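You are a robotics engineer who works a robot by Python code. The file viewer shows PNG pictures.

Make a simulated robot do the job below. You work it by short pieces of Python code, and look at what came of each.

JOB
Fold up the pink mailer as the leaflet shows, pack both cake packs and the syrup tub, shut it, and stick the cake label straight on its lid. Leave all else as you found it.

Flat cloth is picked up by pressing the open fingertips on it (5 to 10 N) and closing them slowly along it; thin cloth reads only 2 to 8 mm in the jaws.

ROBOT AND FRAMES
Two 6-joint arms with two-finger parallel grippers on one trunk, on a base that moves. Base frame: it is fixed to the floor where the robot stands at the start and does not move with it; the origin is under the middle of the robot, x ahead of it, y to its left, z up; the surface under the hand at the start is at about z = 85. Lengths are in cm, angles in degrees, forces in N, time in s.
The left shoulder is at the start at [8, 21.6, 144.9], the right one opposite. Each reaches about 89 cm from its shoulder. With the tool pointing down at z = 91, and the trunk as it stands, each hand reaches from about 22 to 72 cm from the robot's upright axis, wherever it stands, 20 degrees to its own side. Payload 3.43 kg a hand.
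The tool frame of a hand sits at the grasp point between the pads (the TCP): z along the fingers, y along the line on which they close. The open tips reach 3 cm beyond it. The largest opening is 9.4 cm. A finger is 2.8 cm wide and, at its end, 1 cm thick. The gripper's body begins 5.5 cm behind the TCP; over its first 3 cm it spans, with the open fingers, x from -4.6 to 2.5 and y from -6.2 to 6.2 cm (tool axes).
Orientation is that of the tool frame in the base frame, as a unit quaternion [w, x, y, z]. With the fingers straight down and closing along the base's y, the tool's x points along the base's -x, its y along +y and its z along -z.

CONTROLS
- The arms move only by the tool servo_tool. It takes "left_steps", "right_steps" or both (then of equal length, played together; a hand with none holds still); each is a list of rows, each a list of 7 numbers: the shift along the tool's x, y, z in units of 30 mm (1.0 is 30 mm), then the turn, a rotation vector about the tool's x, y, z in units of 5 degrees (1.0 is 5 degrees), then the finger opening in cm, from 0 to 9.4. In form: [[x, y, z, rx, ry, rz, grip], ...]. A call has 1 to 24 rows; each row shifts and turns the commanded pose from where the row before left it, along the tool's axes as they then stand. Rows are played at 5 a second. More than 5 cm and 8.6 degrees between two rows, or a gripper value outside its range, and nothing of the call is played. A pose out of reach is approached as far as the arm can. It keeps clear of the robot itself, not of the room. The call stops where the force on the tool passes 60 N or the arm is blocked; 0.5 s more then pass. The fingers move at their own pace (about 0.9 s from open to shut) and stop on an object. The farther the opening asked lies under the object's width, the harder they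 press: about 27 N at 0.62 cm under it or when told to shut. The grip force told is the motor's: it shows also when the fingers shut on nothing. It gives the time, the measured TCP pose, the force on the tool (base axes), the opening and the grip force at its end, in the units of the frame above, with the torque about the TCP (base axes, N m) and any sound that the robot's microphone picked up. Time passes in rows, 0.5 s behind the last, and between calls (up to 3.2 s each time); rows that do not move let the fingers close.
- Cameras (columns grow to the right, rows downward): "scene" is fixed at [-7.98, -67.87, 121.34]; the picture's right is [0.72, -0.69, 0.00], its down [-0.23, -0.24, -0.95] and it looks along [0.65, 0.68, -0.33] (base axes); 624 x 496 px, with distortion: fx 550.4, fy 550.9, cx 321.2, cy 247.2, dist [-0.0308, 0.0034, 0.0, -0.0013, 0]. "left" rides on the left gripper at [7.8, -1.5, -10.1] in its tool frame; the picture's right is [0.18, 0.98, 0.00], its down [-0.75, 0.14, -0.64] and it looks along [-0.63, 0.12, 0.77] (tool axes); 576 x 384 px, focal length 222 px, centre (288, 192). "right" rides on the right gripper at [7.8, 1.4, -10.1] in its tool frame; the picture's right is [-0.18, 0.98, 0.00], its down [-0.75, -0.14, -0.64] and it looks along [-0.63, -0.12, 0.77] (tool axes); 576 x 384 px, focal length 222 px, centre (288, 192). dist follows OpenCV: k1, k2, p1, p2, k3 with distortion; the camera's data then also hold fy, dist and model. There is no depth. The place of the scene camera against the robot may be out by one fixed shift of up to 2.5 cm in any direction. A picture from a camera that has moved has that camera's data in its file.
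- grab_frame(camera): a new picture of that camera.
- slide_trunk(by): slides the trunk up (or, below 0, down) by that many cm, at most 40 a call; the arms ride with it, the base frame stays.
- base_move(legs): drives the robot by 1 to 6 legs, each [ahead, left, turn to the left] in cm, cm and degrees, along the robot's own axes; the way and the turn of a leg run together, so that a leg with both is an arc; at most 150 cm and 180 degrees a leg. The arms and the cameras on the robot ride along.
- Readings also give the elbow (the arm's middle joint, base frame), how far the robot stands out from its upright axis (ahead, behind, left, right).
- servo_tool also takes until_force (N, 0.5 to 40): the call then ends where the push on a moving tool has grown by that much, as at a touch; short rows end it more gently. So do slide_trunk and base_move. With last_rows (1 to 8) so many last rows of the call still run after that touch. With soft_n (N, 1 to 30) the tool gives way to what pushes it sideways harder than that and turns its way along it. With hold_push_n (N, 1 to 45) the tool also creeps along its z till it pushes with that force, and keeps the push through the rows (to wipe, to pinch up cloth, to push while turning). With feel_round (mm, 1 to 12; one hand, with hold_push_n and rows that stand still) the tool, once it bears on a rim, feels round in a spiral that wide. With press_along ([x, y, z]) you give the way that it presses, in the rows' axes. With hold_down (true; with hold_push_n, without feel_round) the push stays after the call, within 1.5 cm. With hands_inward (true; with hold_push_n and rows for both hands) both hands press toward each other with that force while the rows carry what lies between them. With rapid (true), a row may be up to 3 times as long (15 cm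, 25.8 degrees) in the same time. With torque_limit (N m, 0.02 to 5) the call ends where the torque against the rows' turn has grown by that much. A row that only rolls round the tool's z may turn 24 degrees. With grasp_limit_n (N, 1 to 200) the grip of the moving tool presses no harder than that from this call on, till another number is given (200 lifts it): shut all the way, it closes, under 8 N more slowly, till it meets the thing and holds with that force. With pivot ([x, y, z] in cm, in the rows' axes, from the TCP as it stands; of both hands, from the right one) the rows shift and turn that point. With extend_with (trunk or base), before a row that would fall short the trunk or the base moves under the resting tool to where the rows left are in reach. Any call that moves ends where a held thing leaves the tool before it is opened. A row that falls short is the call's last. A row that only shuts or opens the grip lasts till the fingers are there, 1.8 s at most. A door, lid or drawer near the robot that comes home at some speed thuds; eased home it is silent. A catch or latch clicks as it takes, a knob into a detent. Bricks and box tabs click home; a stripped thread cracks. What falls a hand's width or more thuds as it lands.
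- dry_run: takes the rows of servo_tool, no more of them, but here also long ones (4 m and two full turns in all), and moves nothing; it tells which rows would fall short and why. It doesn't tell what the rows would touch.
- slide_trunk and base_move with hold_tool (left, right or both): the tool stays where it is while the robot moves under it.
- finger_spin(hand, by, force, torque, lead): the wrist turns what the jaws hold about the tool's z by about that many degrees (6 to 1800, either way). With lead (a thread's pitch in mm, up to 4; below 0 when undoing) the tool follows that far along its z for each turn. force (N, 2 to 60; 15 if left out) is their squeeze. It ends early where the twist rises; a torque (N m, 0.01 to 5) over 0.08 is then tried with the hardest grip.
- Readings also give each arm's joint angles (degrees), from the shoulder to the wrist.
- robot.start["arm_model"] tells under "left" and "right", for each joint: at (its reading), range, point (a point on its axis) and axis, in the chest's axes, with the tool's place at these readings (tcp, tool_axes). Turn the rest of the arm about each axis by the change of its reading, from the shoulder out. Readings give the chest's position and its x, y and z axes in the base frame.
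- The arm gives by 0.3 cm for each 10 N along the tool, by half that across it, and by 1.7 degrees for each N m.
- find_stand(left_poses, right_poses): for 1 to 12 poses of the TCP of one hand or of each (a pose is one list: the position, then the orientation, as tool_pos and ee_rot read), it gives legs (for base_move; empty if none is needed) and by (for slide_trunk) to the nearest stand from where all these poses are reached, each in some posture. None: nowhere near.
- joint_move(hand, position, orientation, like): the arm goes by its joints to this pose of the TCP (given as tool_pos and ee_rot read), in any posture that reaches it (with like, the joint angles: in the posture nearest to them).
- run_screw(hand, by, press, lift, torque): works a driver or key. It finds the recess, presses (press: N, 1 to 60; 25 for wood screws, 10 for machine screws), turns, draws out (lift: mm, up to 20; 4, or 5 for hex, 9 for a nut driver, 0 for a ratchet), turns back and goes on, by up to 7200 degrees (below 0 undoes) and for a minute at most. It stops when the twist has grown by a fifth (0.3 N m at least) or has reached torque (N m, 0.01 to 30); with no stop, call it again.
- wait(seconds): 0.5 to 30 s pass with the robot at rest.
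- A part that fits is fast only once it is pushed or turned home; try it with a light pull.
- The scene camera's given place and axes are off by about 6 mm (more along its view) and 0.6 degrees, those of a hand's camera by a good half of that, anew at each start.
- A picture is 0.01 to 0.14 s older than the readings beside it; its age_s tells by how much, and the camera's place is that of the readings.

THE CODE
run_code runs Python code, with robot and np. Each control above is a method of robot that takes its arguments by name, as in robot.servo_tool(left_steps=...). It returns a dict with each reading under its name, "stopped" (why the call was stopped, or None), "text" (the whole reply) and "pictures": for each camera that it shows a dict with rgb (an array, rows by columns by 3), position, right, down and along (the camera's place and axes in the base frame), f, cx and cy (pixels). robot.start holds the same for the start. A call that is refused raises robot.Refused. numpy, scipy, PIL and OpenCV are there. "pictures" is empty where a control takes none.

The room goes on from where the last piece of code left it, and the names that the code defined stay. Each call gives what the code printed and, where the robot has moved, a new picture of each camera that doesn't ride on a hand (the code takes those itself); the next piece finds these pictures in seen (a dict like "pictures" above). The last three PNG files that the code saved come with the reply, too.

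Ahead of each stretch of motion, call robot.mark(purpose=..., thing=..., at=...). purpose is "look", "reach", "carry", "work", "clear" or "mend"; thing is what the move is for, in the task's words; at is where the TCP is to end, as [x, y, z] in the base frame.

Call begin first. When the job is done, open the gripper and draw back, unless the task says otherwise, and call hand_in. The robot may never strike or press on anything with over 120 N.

Request:
begin()

```text
The code runs in /workdir/runs/start0.
time: 0.0
left_tool_pos: [57.94, 27.59, 103.48]
left_ee_rot: [0.0, 0.0, 1.0, -0.001]
left_ft_force: [-0.5, 0.1, 1.2]
left_moment: [-0.01, 0.0, 0.0]
left_width: 9.42
left_gripper_force: 0.1
left_joint angles: [6.8, 27.1, 0.0, 87.4, 0.0, -114.4, -6.8]
left_elbow: [27.55, 23.88, 114.23]
right_tool_pos: [57.46, -19.37, 103.43]
right_ee_rot: [0.001, 0.0, 1.0, 0.001]
right_ft_force: [-0.7, -0.7, 0.0]
right_moment: [0.01, 0.0, 0.03]
right_width: 9.42
right_gripper_force: 0.1
right_joint angles: [-2.5, 25.5, 0.0, 89.9, 0.0, -115.2, 2.5]
right_elbow: [26.86, -20.75, 113.52]
trunk travel left (down, up): [-78.0, 6.0]
robot x, y, heading: [0.09, -0.32, -0.1]
stands out: [62.5, 33.2, 33.7, 30.4]
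chest position: [-0.05, -0.01, 144.91]
chest axes: [[1.0, 0.0, -0.0003], [0.0, 1.0, 0.0], [0.0003, 0.0, 1.0]]
at 0 s; pictures: scene
```

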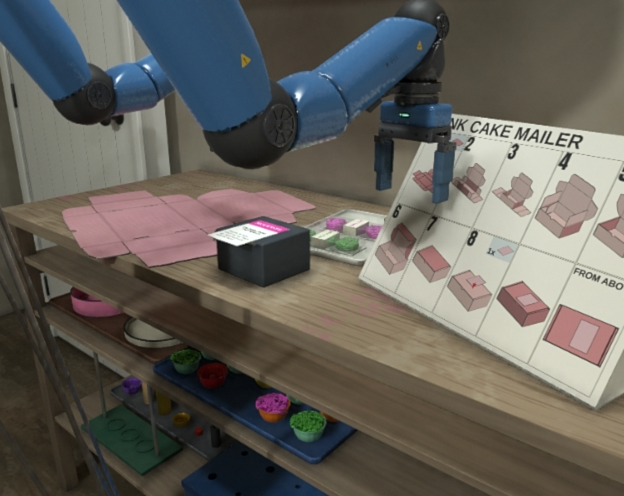

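```python
from PIL import Image
import os
print(os.getcwd())
print(robot.start.keys())
P={}
for c in ['scene','left','right']:
    r=robot.grab_frame(camera=c)
    p=r['pictures'][c]; P[c]=p
    print(c,{k:v for k,v in p.items() if k!='rgb'})
    im=Image.fromarray(p['rgb']); im=im.resize((im.width*2,im.height*2),Image.LANCZOS); im.save(f'{c}0.png')
print(robot.start['arm_model'])
```

```text
/workdir/runs/start0
dict_keys(['stopped', 'text', 'time', 'left_tool_pos', 'left_ee_rot', 'left_ft_force', 'left_moment', 'left_width', 'left_gripper_force', 'left_joint angles', 'left_elbow', 'right_tool_pos', 'right_ee_rot', 'right_ft_force', 'right_moment', 'right_width', 'right_gripper_force', 'right_joint angles', 'right_elbow', 'trunk travel left (down, up)', 'robot x, y, heading', 'stands out', 'chest position', 'chest axes', 'pictures', 'arm_model'])
scene {'position': array([ -7.98, -67.87, 121.34]), 'right': array([ 0.7212, -0.6928,  0.    ]), 'down': array([-0.2261, -0.2354, -0.9452]), 'along': array([ 0.6548,  0.6817, -0.3264]), 'f': 550.4, 'cx': 321.2, 'cy': 247.2, 'fy': 550.9, 'dist': array([-0.0308,  0.0034,  0.    , -0.0013,  0.    ]), 'model': 'radial', 'age_s': 0.09}
left {'position': array([ 50.14,  26.01, 113.67]), 'right': array([-0.185 ,  0.9827,  0.0018]), 'down': array([0.7538, 0.1408, 0.6418]), 'along': array([ 0.6304,  0.12  , -0.7669]), 'f': 221.6, 'cx': 288.0, 'cy': 192.0, 'age_s': 0.043}
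right {'position': array([ 49.47, -17.98, 113.46]), 'right': array([1.845e-01, 9.828e-01, 1.000e-04]), 'down': array([ 0.752 , -0.1412,  0.6438]), 'along': array([ 0.6328, -0.1188, -0.7652]), 'f': 221.6, 'cx': 288.0, 'cy': 192.0, 'age_s': 0.029}
{'left': {'at': [6.82, 27.09, 0.0, 87.36, 0.0, -114.45, -6.81], 'range': [[-107.0, 107.0], [-66.0, 124.0], [0.0, 0.0], [2.0, 147.0], [-164.0, 164.0], [-115.0, 115.0], [-172.0, 172.0]], 'point': [[7.96, 21.56, 10.21], [7.96, 21.56, 0.02], [12.88, 22.15, -9.66], [27.63, 23.91, -30.55], [38.33, 25.19, -29.71], [57.85, 27.52, -20.77], [57.85, 27.52, -27.77]], 'axis': [[-0.0003, 0.0, 1.0], [0.1187, -0.9929, 0.0], [0.0, 0.0, 0.0], [0.1187, -0.9929, 0.0], [-0.9038, -0.108, -0.4141], [0.1187, -0.9929, 0.0], [-0.0003, -0.0001, 1.0]], 'slides': [False, False, False, False, False, False, False], 'tcp': [57.86, 27.52, -41.27], 'tool_axes': [[-1.0, 0.0, -0.0003], [0.0, 1.0, 0.0001], [0.0003, 0.0001, -1.0]]}, 'right': {'at': [-2.45, 25.46, 0.0, 89.85, 0.0, -115.17, 2.45], 'range': [[-107.0, 107.0], [-66.0, 124.0], [0.0, 0.0], [2.0, 147.0], [-164.0, 164.0], [-115.0, 115.0], [-172.0, 172.0]], 'point': [[7.96, -21.57, 10.21], [7.96, -21.57, 0.02], [12.63, -21.37, -9.79], [26.87, -20.76, -31.11], [37.63, -20.29, -30.1], [57.13, -19.46, -20.87], [57.15, -19.46, -27.87]], 'axis': [[0.0003, 0.0, -1.0], [0.0428, -0.9991, 0.0], [0.0, 0.0, 0.0], [0.0428, -0.9991, 0.0], [0.9031, 0.0387, 0.4278], [0.0428, -0.9991, 0.0], [0.0028, 0.0001, -1.0]], 'slides': [False, False, False, False, False, False, False], 'tcp': [57.19, -19.46, -41.37], 'tool_axes': [[-1.0, 0.0, -0.0028], [0.0, 1.0, 0.0001], [0.0028, 0.0001, -1.0]]}}
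at 0 s; pictures: scene0.png, left0.png, right0.png
```

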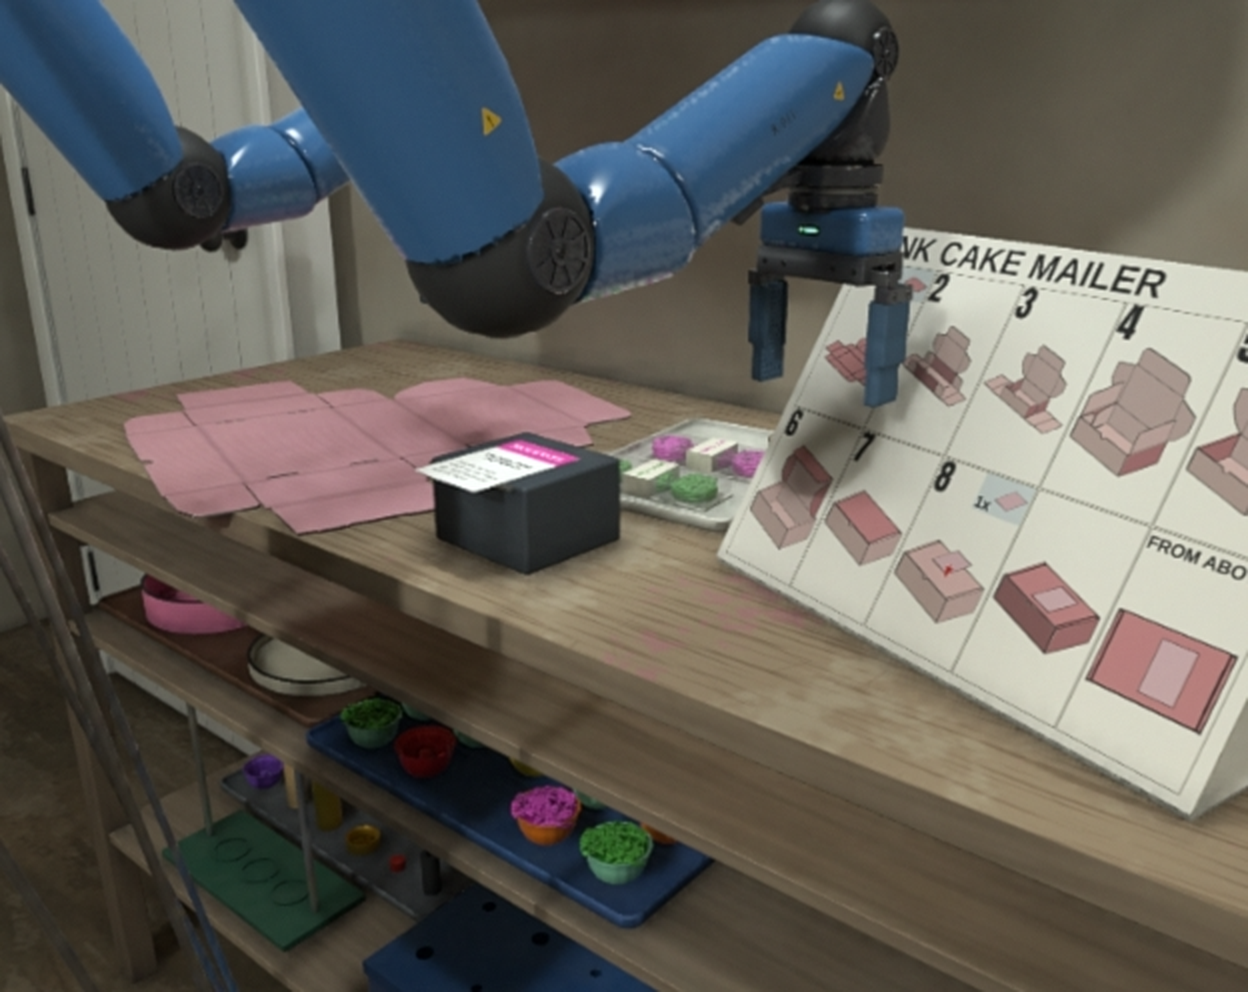

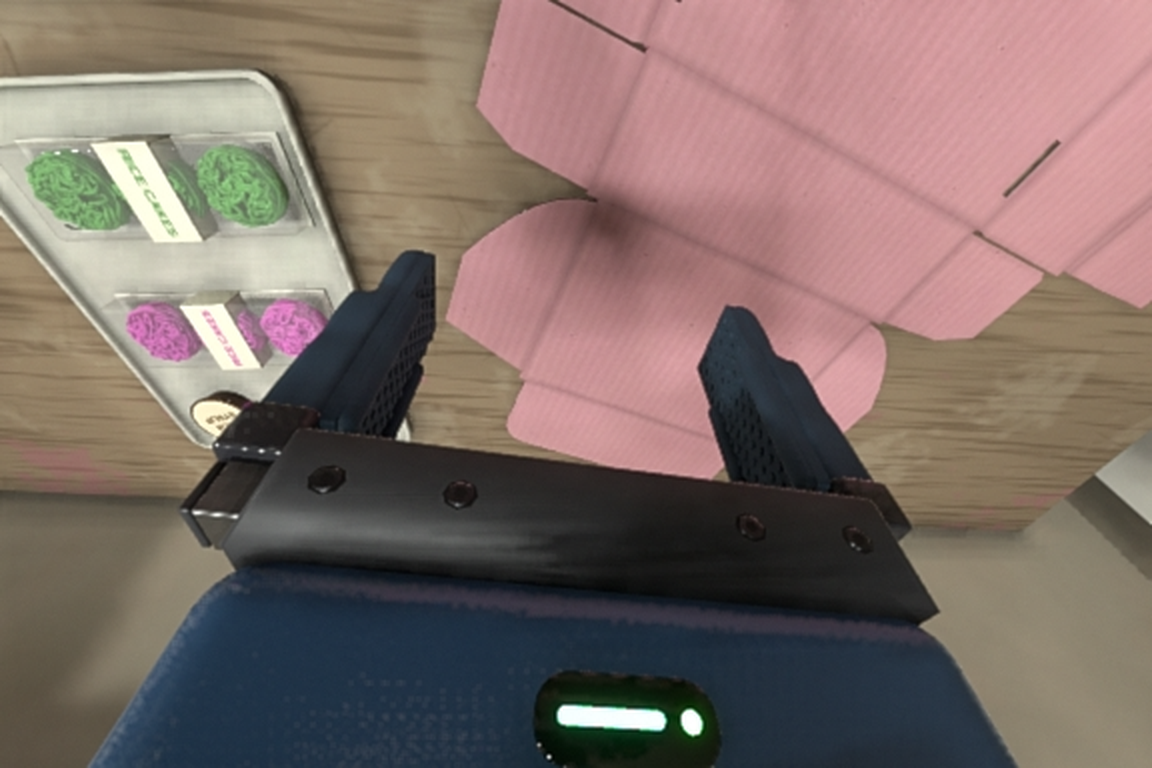

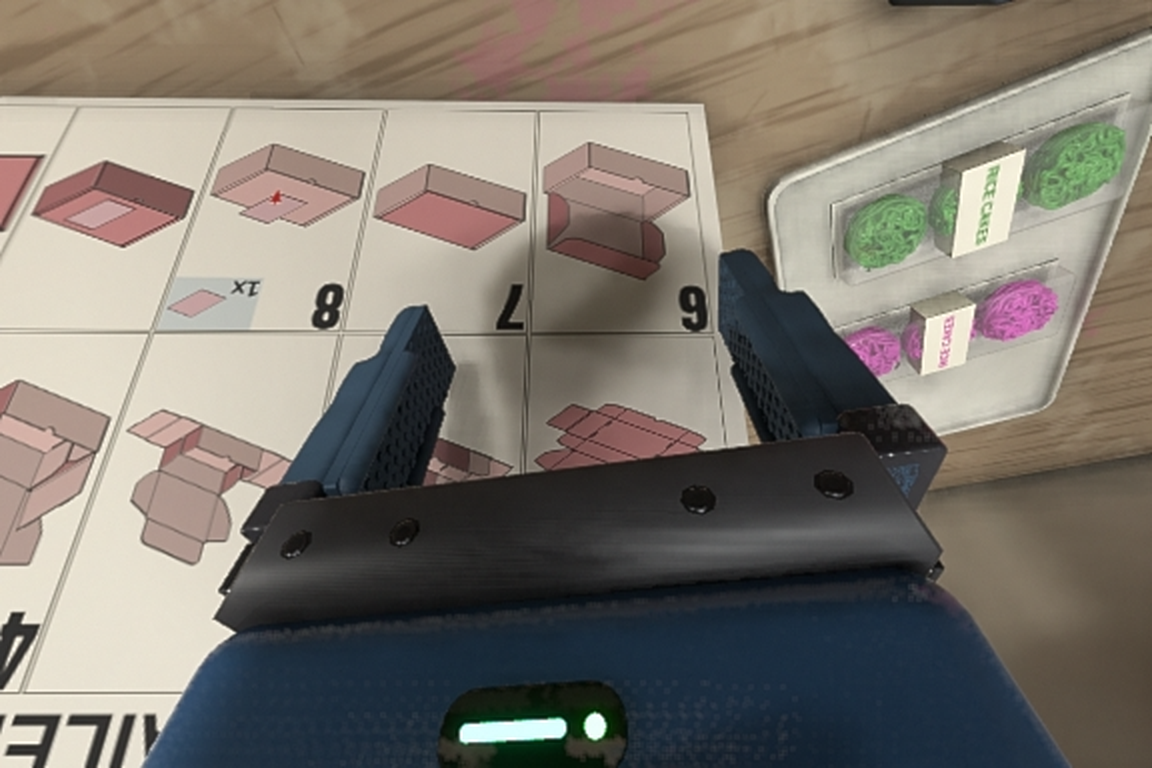

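```python
import cv2
def proj(p,X):
    X=np.atleast_2d(np.array(X,float))-p['position']
    x=X@p['right']; y=X@p['down']; z=X@p['along']
    a=x/z; b=y/z
    if 'dist' in p and p.get('dist') is not None:
        k1,k2,p1,p2,k3=p['dist']; r2=a*a+b*b; f=1+k1*r2+k2*r2*r2+k3*r2**3
        a,b=a*f+2*p1*a*b+p2*(r2+2*a*a), b*f+p1*(r2+2*b*b)+2*p2*a*b
    uv=np.stack([p['f']*a+p['cx'],p.get('fy',p['f'])*b+p['cy']],-1)
    uv[z<=0.01]=-1e4
    return uv
def ray(p,u,v):
    a=(u-p['cx'])/p['f']; b=(v-p['cy'])/p.get('fy',p['f'])
    if 'dist' in p and p.get('dist') is not None:
        K=np.eye(3); a,b=cv2.undistortPoints(np.array([[[a,b]]],float),K,np.array(p['dist'],float))[0,0]
    d=a*p['right']+b*p['down']+p['along']; return d/np.linalg.norm(d)
def onz(p,u,v,z=85.):
    d=ray(p,u,v); return p['position']+d*(z-p['position'][2])/d[2]
def tri(obs):
    A=np.zeros((3,3)); b=np.zeros(3)
    for p,u,v in obs:
        d=ray(p,u,v); M=np.eye(3)-np.outer(d,d); A+=M; b+=M@p['position']
    X=np.linalg.solve(A,b)
    return X,[np.linalg.norm(np.cross(X-p['position'],ray(p,u,v))) for p,u,v in obs]
def ortho(p,x0,x1,y0,y1,z=85.,s=15,grid=5):
    # picture: up = +x, left = +y
    H=int((x1-x0)*s); W=int((y1-y0)*s)
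    xs=x1-(np.arange(H)+.5)/s; ys=y1-(np.arange(W)+.5)/s
    XX,YY=np.meshgrid(xs,ys,indexing='ij')
    uv=proj(p,np.stack([XX.ravel(),YY.ravel(),np.full(XX.size,z)],1)).astype(np.float32)
    im=cv2.remap(p['rgb'],uv[:,0].reshape(H,W)-.5,uv[:,1].reshape(H,W)-.5,cv2.INTER_CUBIC)
    im=np.ascontiguousarray(im)
    if grid:
        ov=im.copy()
        for x in np.arange(np.ceil(x0/grid)*grid,x1,grid):
            r=int((x1-x)*s); cv2.line(ov,(0,r),(W,r),(0,255,255),1); cv2.putText(im,f'{x:g}',(2,r-2),0,.45,(255,255,0),1);cv2.putText(ov,f'{x:g}',(2,r-2),0,.45,(255,255,0),1)
        for y in np.arange(np.ceil(y0/grid)*grid,y1,grid):
            c=int((y1-y)*s); cv2.line(ov,(c,0),(c,H),(0,255,255),1); cv2.putText(im,f'{y:g}',(c+2,12),0,.45,(255,255,0),1);cv2.putText(ov,f'{y:g}',(c+2,12),0,.45,(255,255,0),1)
        im=cv2.addWeighted(im,.7,ov,.3,0)
    return im
def save(im,n): Image.fromarray(im).save(n)
def crop(p,u0,v0,u1,v1,s=4,rot=False):
    im=Image.fromarray(p['rgb'] if isinstance(p,dict) else p).crop((u0,v0,u1,v1)); im=im.resize((int(im.width*s),int(im.height*s)),Image.BICUBIC)
    if rot: im=im.rotate(180)
    return np.array(im)
save(crop(P['scene'],360,110,624,410,4.5),'a.png')
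save(crop(P['right'],0,40,380,300,4,True),'b.png')
save(np.hstack([ortho(P['left'],25,95,-10,70,s=10),ortho(P['scene'],25,95,-10,70,s=10)]),'c.png')
```

```text
at 0 s; pictures: a.png, b.png, c.png
```

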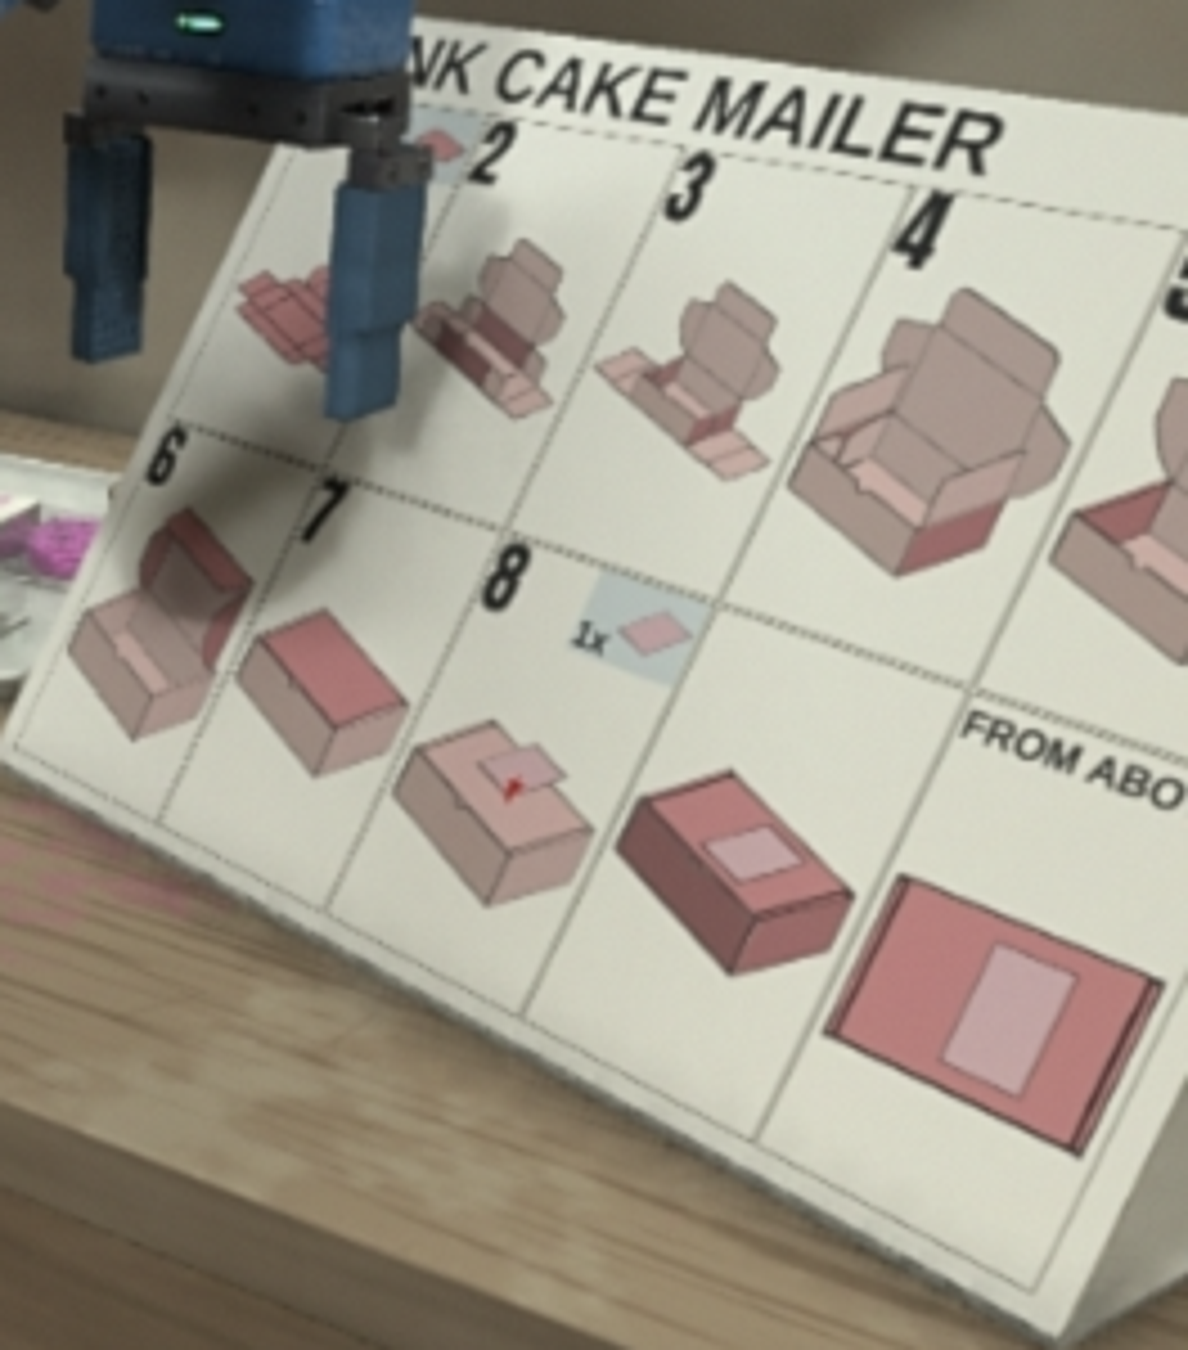

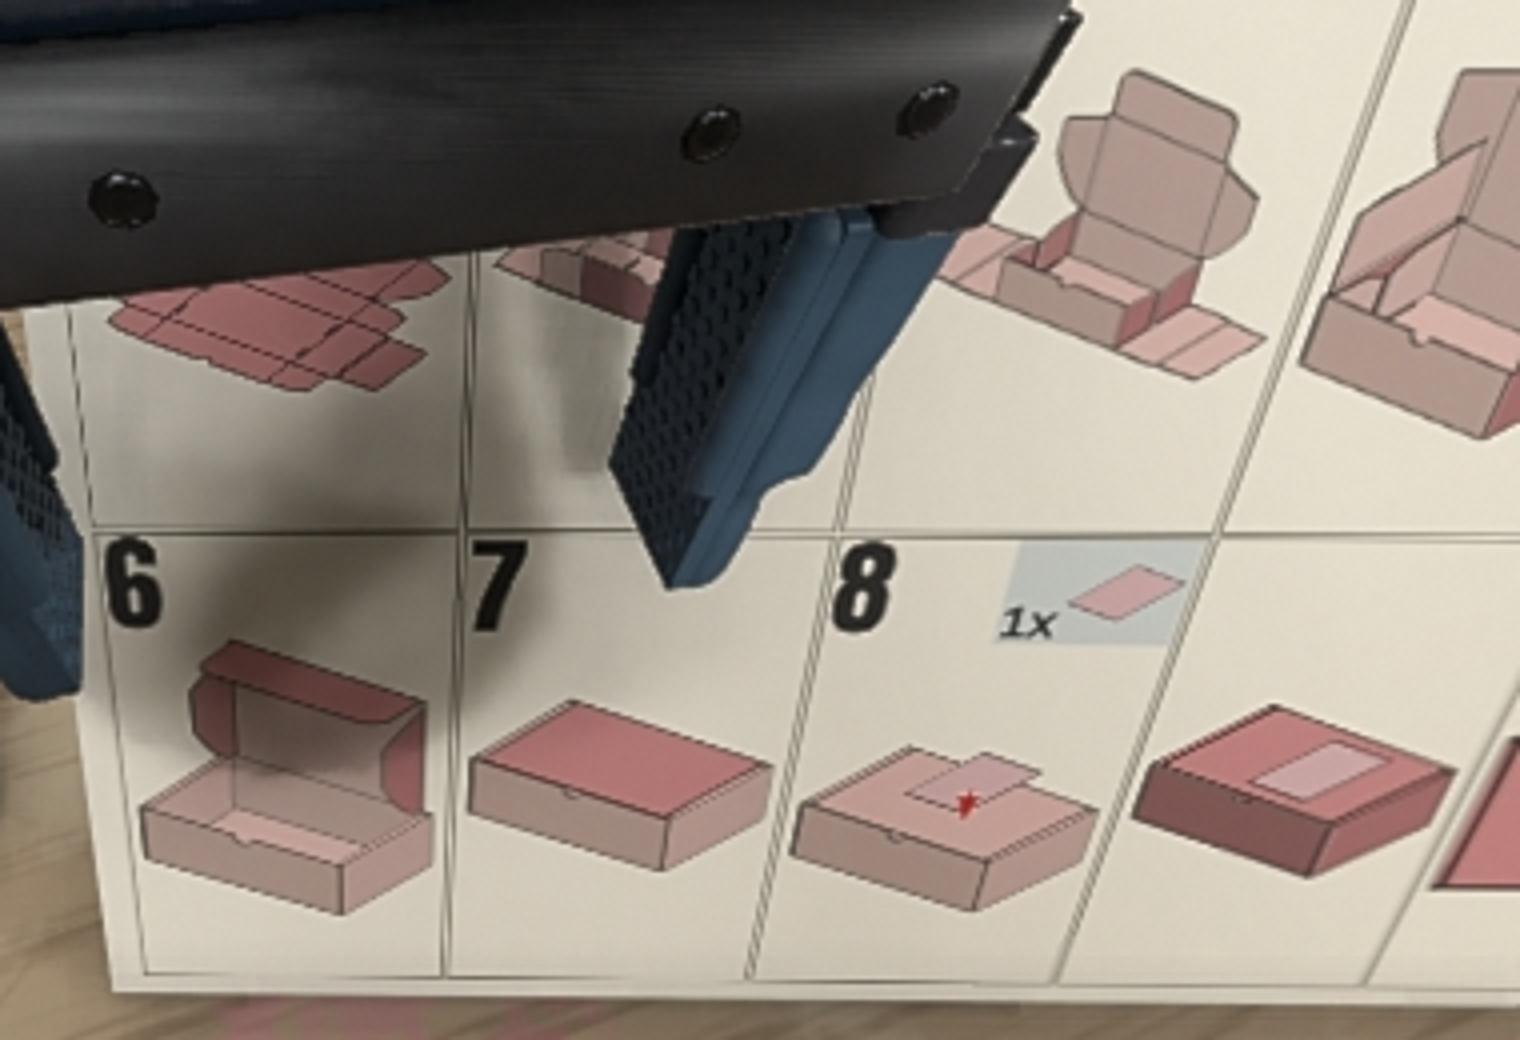

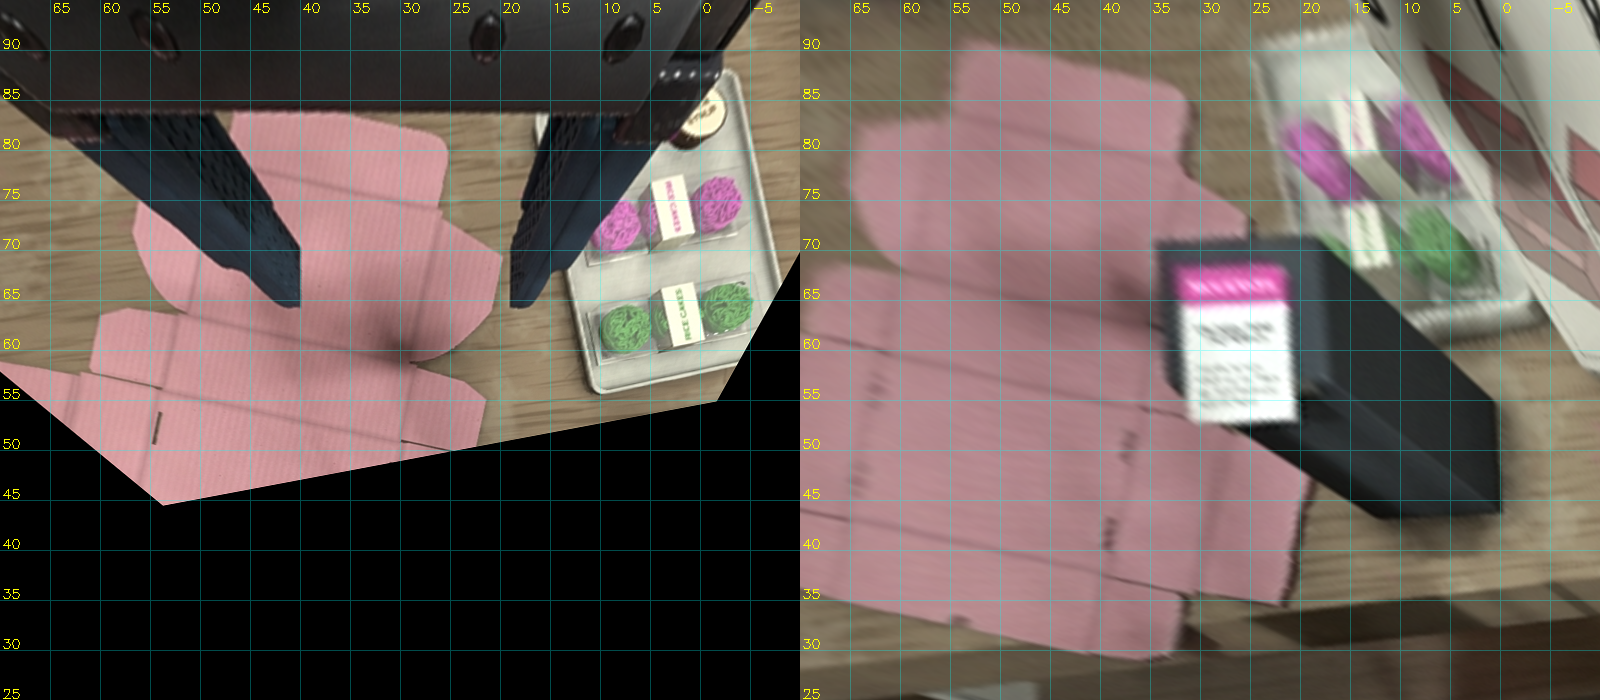

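```python
def cropg(p,u0,v0,u1,v1,s=4,g=10):
    im=crop(p,u0,v0,u1,v1,s).copy(); ov=im.copy()
    for u in range(int(np.ceil(u0/g)*g),u1,g):
        c=int((u-u0)*s); cv2.line(ov,(c,0),(c,im.shape[0]),(0,255,255),1)
    for v in range(int(np.ceil(v0/g)*g),v1,g):
        r=int((v-v0)*s); cv2.line(ov,(0,r),(im.shape[1],r),(0,255,255),1)
    im=cv2.addWeighted(im,.85,ov,.15,0)
    for u in range(int(np.ceil(u0/g)*g),u1,g):
        if (u//g)%2==0: cv2.putText(im,str(u),(int((u-u0)*s)+1,11),0,.4,(255,255,0),1)
    for v in range(int(np.ceil(v0/g)*g),v1,g):
        if (v//g)%2==0: cv2.putText(im,str(v),(1,int((v-v0)*s)-1),0,.4,(255,255,0),1)
    return im
def avg(cam,n=6):
    ps=[robot.grab_frame(camera=cam)['pictures'][cam] for i in range(n)]
    p=dict(ps[-1]); p['rgb']=np.mean([q['rgb'] for q in ps],0).round().astype(np.uint8); return p
P0={c:avg(c,4) for c in ['scene','left','right']}
save(cropg(P0['scene'],50,170,330,290,5.5),'a.png')
save(cropg(P0['left'],200,0,576,260,4),'b.png')
save(cropg(P0['scene'],200,140,460,300,5.5),'c.png')
```

```text
at 0 s; pictures: a.png, b.png, c.png
```

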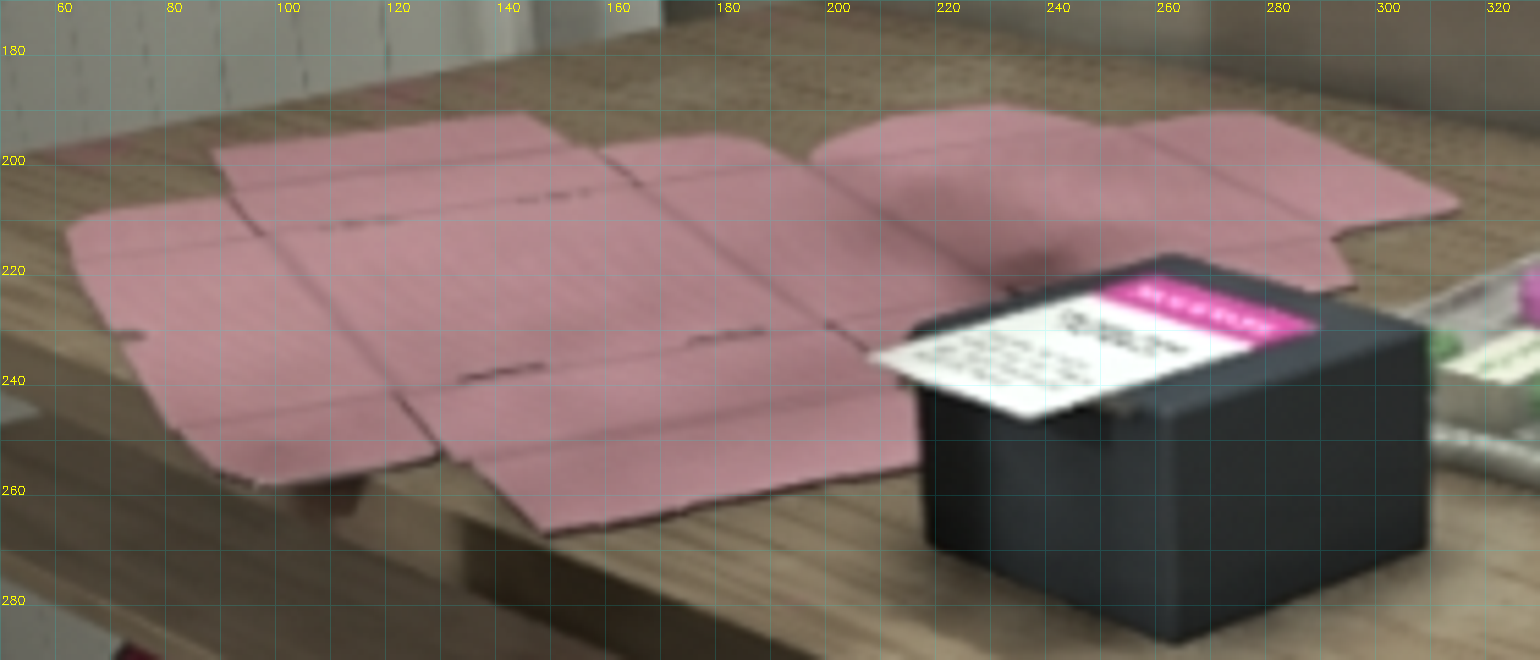

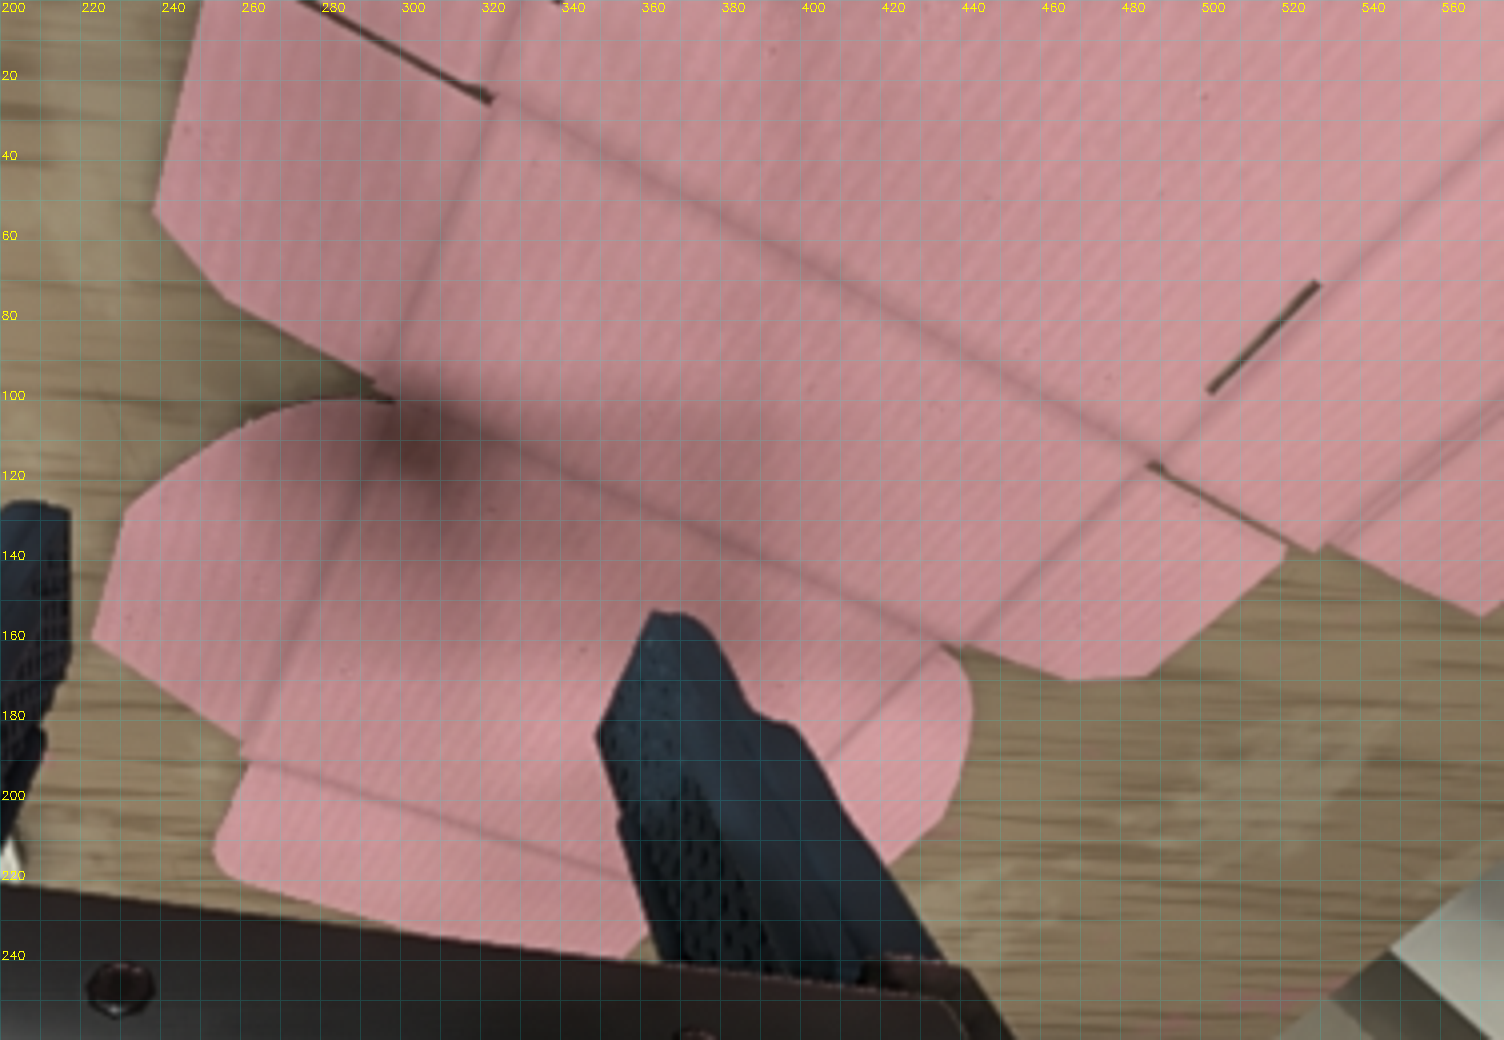

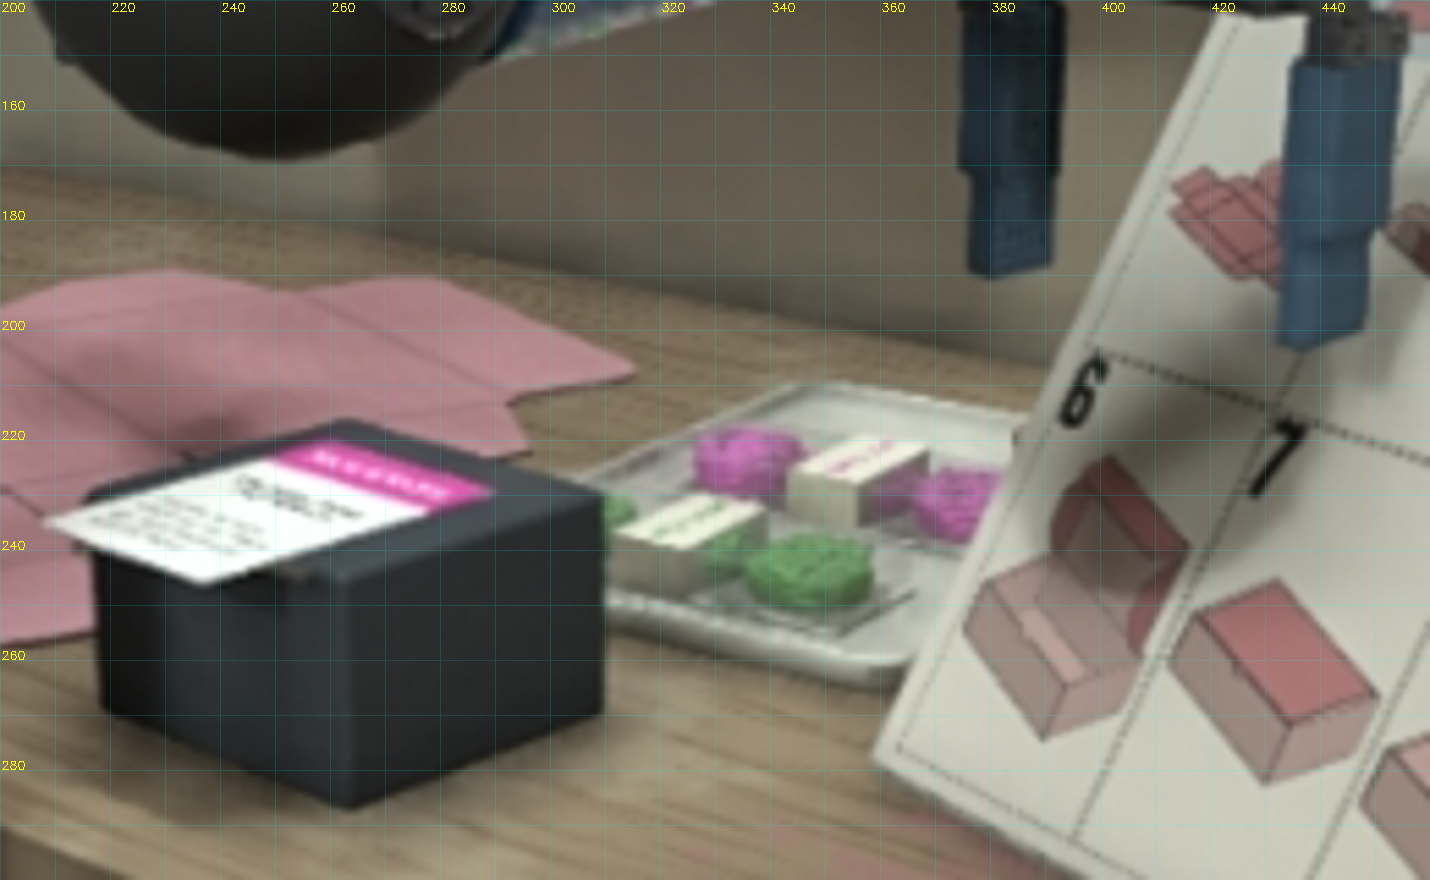

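```python
save(cropg(P0['left'],0,20,220,240,5),'a.png')
save(cropg(P0['right'],356,0,576,240,5),'b.png')
```

```text
at 0 s; pictures: a.png, b.png
```

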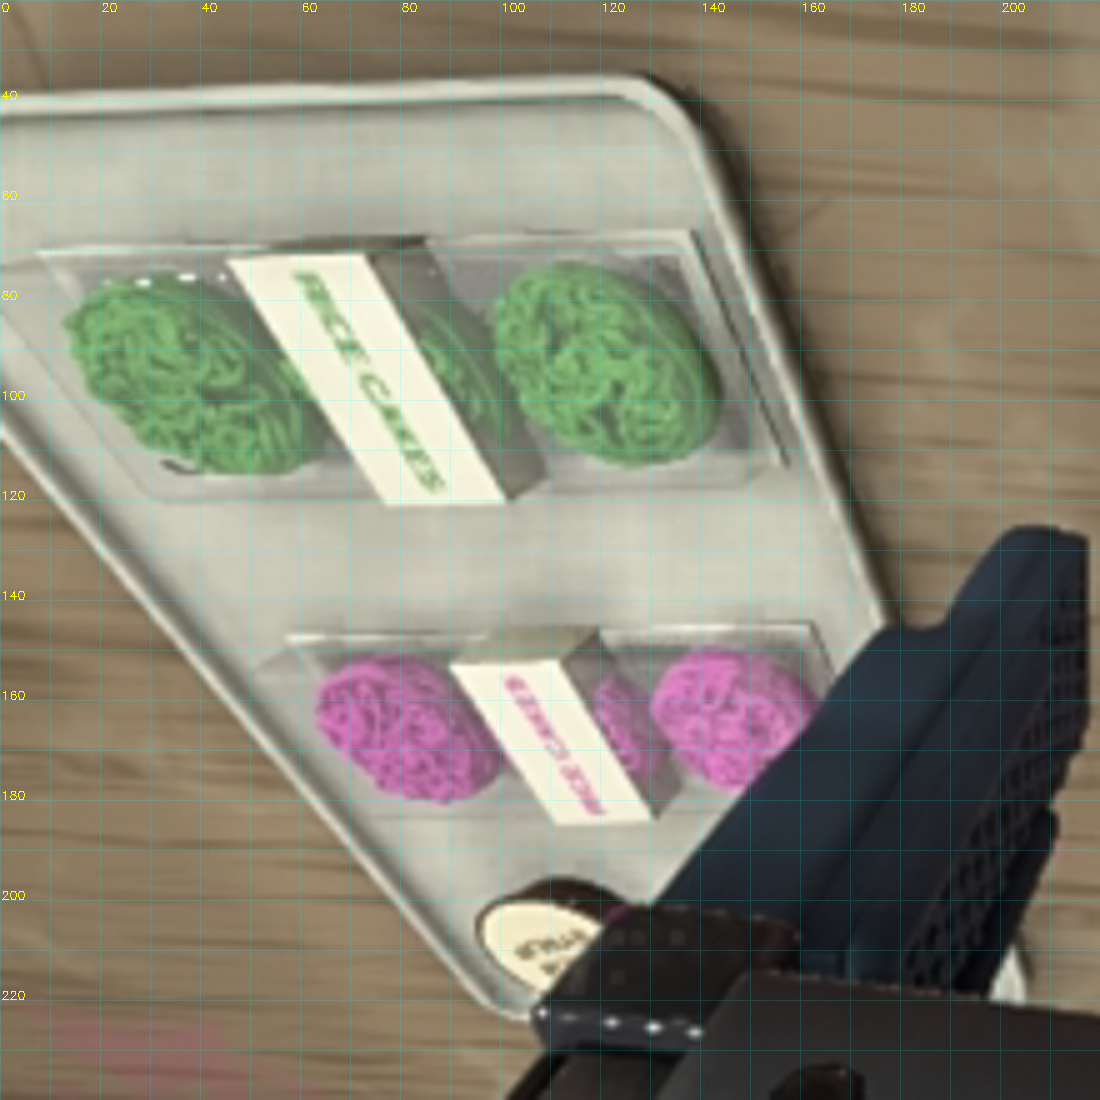

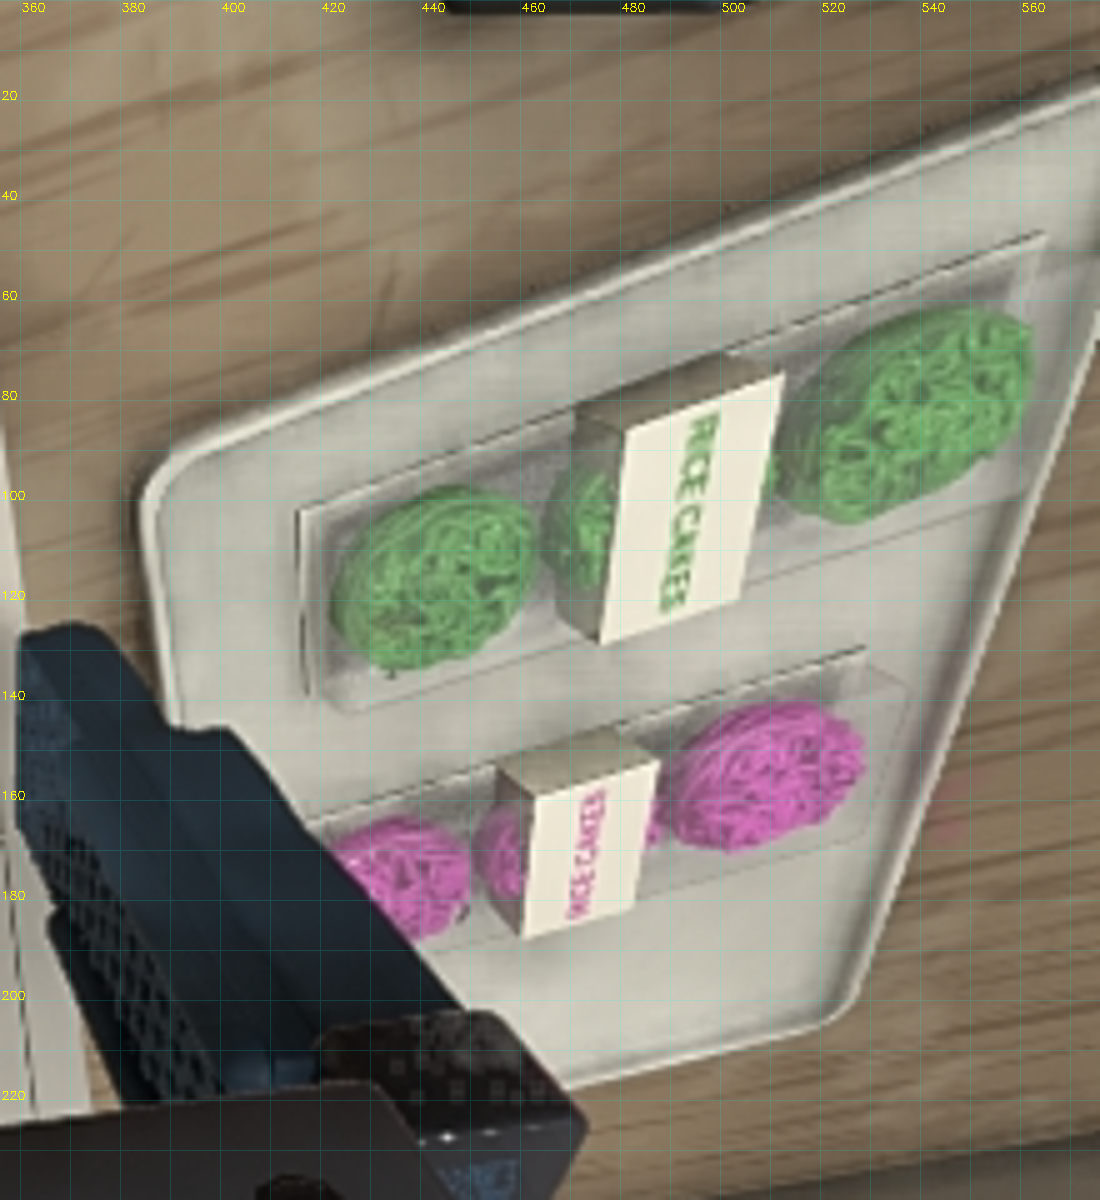

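```python
from scipy.optimize import least_squares
from scipy.spatial.transform import Rotation as Rot
L=lambda x,y:(x/5,20+y/5); R=lambda x,y:(356+x/5,y/5); S2=lambda x,y:(200+x/5.5,140+y/5.5)
pts={'g_nr':(L(226,260),R(625,429),S2(684,548)),'g_nl':(L(363,254),R(785,372),S2(618,535)),'g_fr':(L(387,505),R(600,645),S2(766,507)),'g_fl':(L(507,503),R(741,598),S2(706,495)),
'p_nr':(L(450,663),R(534,797),S2(853,481)),'p_nl':(L(560,658),R(659,759),S2(790,472)),'p_fr':(L(555,825),R(525,938),S2(928,445)),'p_fl':(L(655,820),R(633,907),S2(870,436)),
'gb_nr':(L(37,252),R(300,511),None),'gb_nl':(L(690,231),R(1046,233),None),'pb_nl':(L(811,624),R(867,649),None)}
for k,(l,r,s) in pts.items(): print(k,*[np.round(a,2) for a in tri([(P0['left'],*l),(P0['right'],*r)])])
mp=[((323,24.8),(200.5,228.5)),((487.5,116),(167.3,204)),((223,159.3),(296.4,222.4)),((260.8,185.5),(292.2,213.3)),((570.3,154),(146,190.5)),((436,161.8),(196.9,199.5)),((528.5,138),(156.9,196.7)),((502.5,98),(157.8,204.9)),((529.5,71),(143.6,206.5))]
ft=[([57.46-1.3,-14.67,100.43],(380.5,190.7)),([57.46+1.3,-14.67,100.43],(391.5,188.4)),([57.46-1.3,-13.67,100.43],(376.2,189.5)),([57.46-1.3,-25.07,100.43],(436.7,203.8)),([57.46+1.3,-25.07,100.43],(448.2,200.4)),([57.46-1.3,-24.07,100.43],(432.2,202.4))]
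def adj(p,d):
    q=dict(p); Rm=Rot.from_rotvec(np.radians(d[3:6])).as_matrix()
    q['position']=p['position']+d[:3]
    for k in ['right','down','along']: q[k]=Rm@p[k]
    return q
def res(x):
    s=adj(P0['scene'],x[:6]); l=adj(P0['left'],x[6:12]); r=adj(P0['right'],x[12:18]); z=x[18]
    o=[]
    for a,b in mp: o+=list(proj(s,onz(l,*a,z))[0]-b)
    for X,b in ft: o+=list((proj(s,X)[0]-b)/1.5)
    for k,(a,b,c) in pts.items():
        obs=[(l,*a),(r,*b)]+([(s,*c)] if c else [])
        X,_=tri(obs)
        for p,u,v in obs: o+=list((proj(p,X)[0]-(u,v))/.6)
    o+=list(x[:3]/1.5)+list(x[3:6]/.4)+list(x[6:9]/.2)+list(x[9:12]/.25)+list(x[12:15]/.2)+list(x[15:18]/.25)+[(z-85.2)/.5]
    return np.array(o)
f=least_squares(res,np.r_[np.zeros(18),85.2]); print(f.x.round(2),np.sqrt(np.mean(f.fun**2))); print(f.fun.round(1))
SC=f.x[:6].copy(); ZT=f.x[18]
s=adj(P0['scene'],SC)
save(np.hstack([ortho(adj(P0['left'],f.x[6:12]),20,95,-10,75,z=ZT,s=9),ortho(s,20,95,-10,75,z=ZT,s=9)]),'c.png')
```

```text
g_nr [60.1   1.64 87.31] [0.07 0.07]
g_nl [59.46  4.56 87.33] [0.04 0.04]
g_fr [65.35  2.82 87.36] [0.03 0.03]
g_fl [64.71  5.74 87.38] [0.07 0.07]
p_nr [69.84  2.64 87.3 ] [0.05 0.05]
p_nl [69.18  5.57 87.28] [0.03 0.03]
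p_fr [75.06  3.83 87.47] [0.1 0.1]
p_fl [74.47  6.71 87.34] [0.07 0.07]
gb_nr [61.4  -4.17 85.48] [0.07 0.07]
gb_nl [58.26 10.43 85.43] [0.05 0.05]
pb_nl [68.   11.43 85.44] [0.07 0.07]
[-0.000e+00 -3.000e-02 -1.020e+00 -3.800e-01  9.000e-02 -7.000e-02
 -3.000e-02 -5.000e-02  1.000e-01 -7.000e-02  5.000e-02  1.000e-02
  5.000e-02  9.000e-02  5.000e-02  1.000e-02 -1.300e-01 -1.000e-02
  8.525e+01] 0.5415751821666086
[ 0.2  0.3 -0.8 -0.5  0.5 -0.6 -0.1 -0.3 -0.4  0.   1.2  0.4  0.1 -0.1
 -0.1  0.2  0.8  0.4  0.3 -0.   0.1 -0.2 -0.1  0.1  0.4 -0.3 -0.3 -0.1
 -0.5 -0.2 -0.1 -0.5  1.2 -0.3  0.5  0.2 -0.1  0.6 -1.   0.1 -0.5 -0.1
  0.1 -0.   1.2 -0.8  0.7  0.1 -0.3  0.3 -2.   1.  -1.1 -0.1 -0.2 -0.2
  2.  -0.6  1.   0.4 -0.1  0.4 -0.3 -0.2 -0.2  0.   0.2 -0.7  0.5  0.3
  0.4 -0.  -0.3  0.2 -1.4  0.9 -1.1  0.2  0.  -0.2 -0.1  0.2  0.   0.3
  0.1 -0.4 -0.  -0.1 -0.1  0.1 -0.  -0.  -0.7 -0.9  0.2 -0.2 -0.1 -0.2
  0.5 -0.3  0.2  0.   0.2  0.5  0.2  0.  -0.5 -0.1  0.1]
at 0 s; pictures: c.png
```

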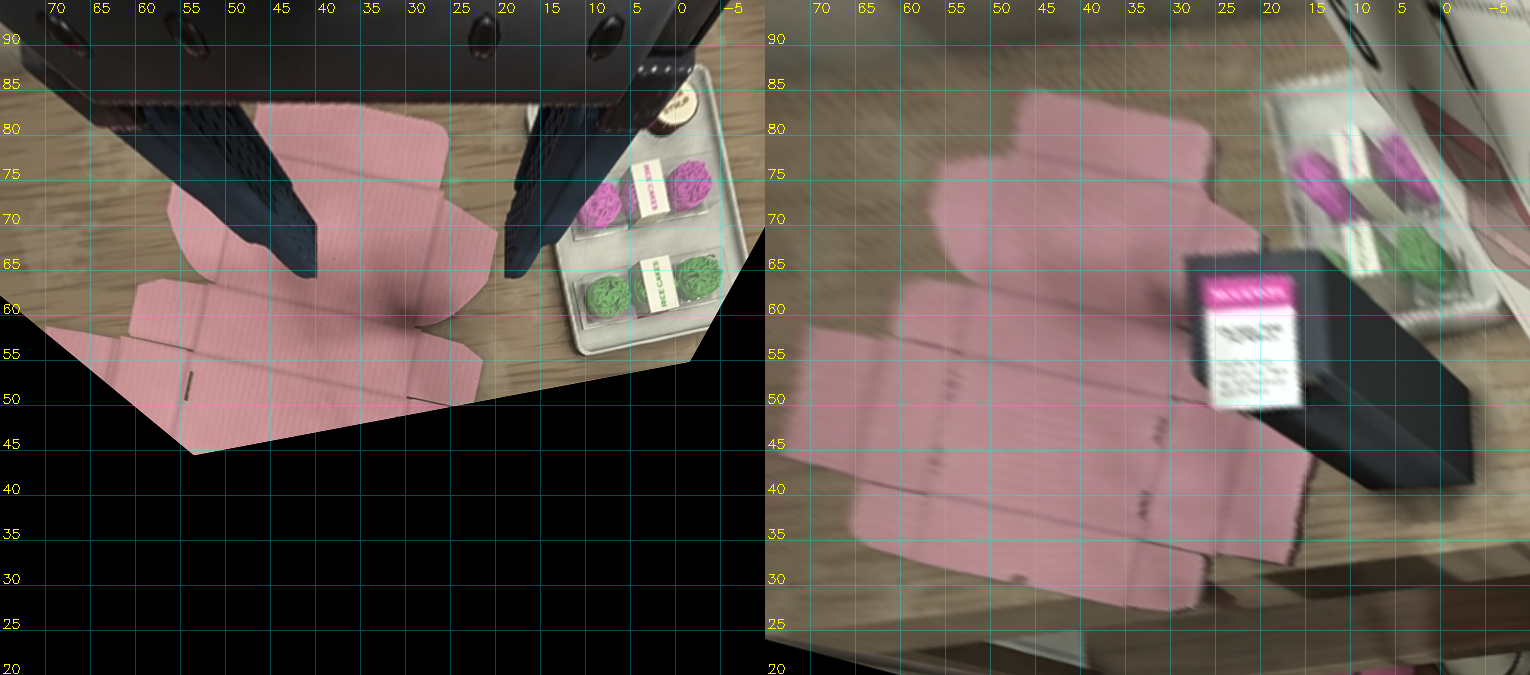

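```python
LC=f.x[6:12].copy(); RC=f.x[12:18].copy()
def orthoF(p,O,ang,a0,a1,b0,b1,z,s=15,grid=2):
    ca,sa=np.cos(np.radians(ang)),np.sin(np.radians(ang))
    H=int((a1-a0)*s); W=int((b1-b0)*s)
    AA,BB=np.meshgrid(a1-(np.arange(H)+.5)/s,b1-(np.arange(W)+.5)/s,indexing='ij')
    X=np.stack([O[0]+ca*AA.ravel()-sa*BB.ravel(),O[1]+sa*AA.ravel()+ca*BB.ravel(),np.full(AA.size,z)],1)
    uv=proj(p,X).astype(np.float32)
    im=np.ascontiguousarray(cv2.remap(p['rgb'],uv[:,0].reshape(H,W)-.5,uv[:,1].reshape(H,W)-.5,cv2.INTER_CUBIC))
    ov=im.copy()
    if grid:
        for x in np.arange(np.ceil(a0/grid)*grid,a1,grid): r=int((a1-x)*s); cv2.line(ov,(0,r),(W,r),(0,255,255),1)
        for y in np.arange(np.ceil(b0/grid)*grid,b1,grid): c=int((b1-y)*s); cv2.line(ov,(c,0),(c,H),(0,255,255),1)
        im=cv2.addWeighted(im,.82,ov,.18,0)
        for x in np.arange(np.ceil(a0/grid)*grid,a1,grid): cv2.putText(im,f'{x:g}',(2,int((a1-x)*s)-2),0,.4,(255,255,0),1)
        for y in np.arange(np.ceil(b0/grid)*grid,b1,grid): cv2.putText(im,f'{y:g}',(int((b1-y)*s)+2,12),0,.4,(255,255,0),1)
    return im
l=adj(P0['left'],LC); s=adj(P0['scene'],SC)
A=onz(l,323,24.8,ZT);B=onz(l,487.5,116,ZT); print(A,B,np.linalg.norm(A-B),np.degrees(np.arctan2(*(B-A)[:2])))
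O=np.array([45.45,43.5]); ANG=-12.5
save(orthoF(l,O,ANG,-2,42,-32,32,ZT,s=22),'a.png')
save(orthoF(s,O,ANG,-20,42,-32,32,ZT,s=20),'b.png')
save(ortho(s,15,100,-60,95,z=85,s=8),'c.png')
```

```text
[50.82524201 29.78026197 85.2464462 ] [56.01708278 53.57755051 85.2464462 ] 24.357055499602403 12.307338039465632
at 0 s; pictures: a.png, b.png, c.png
```

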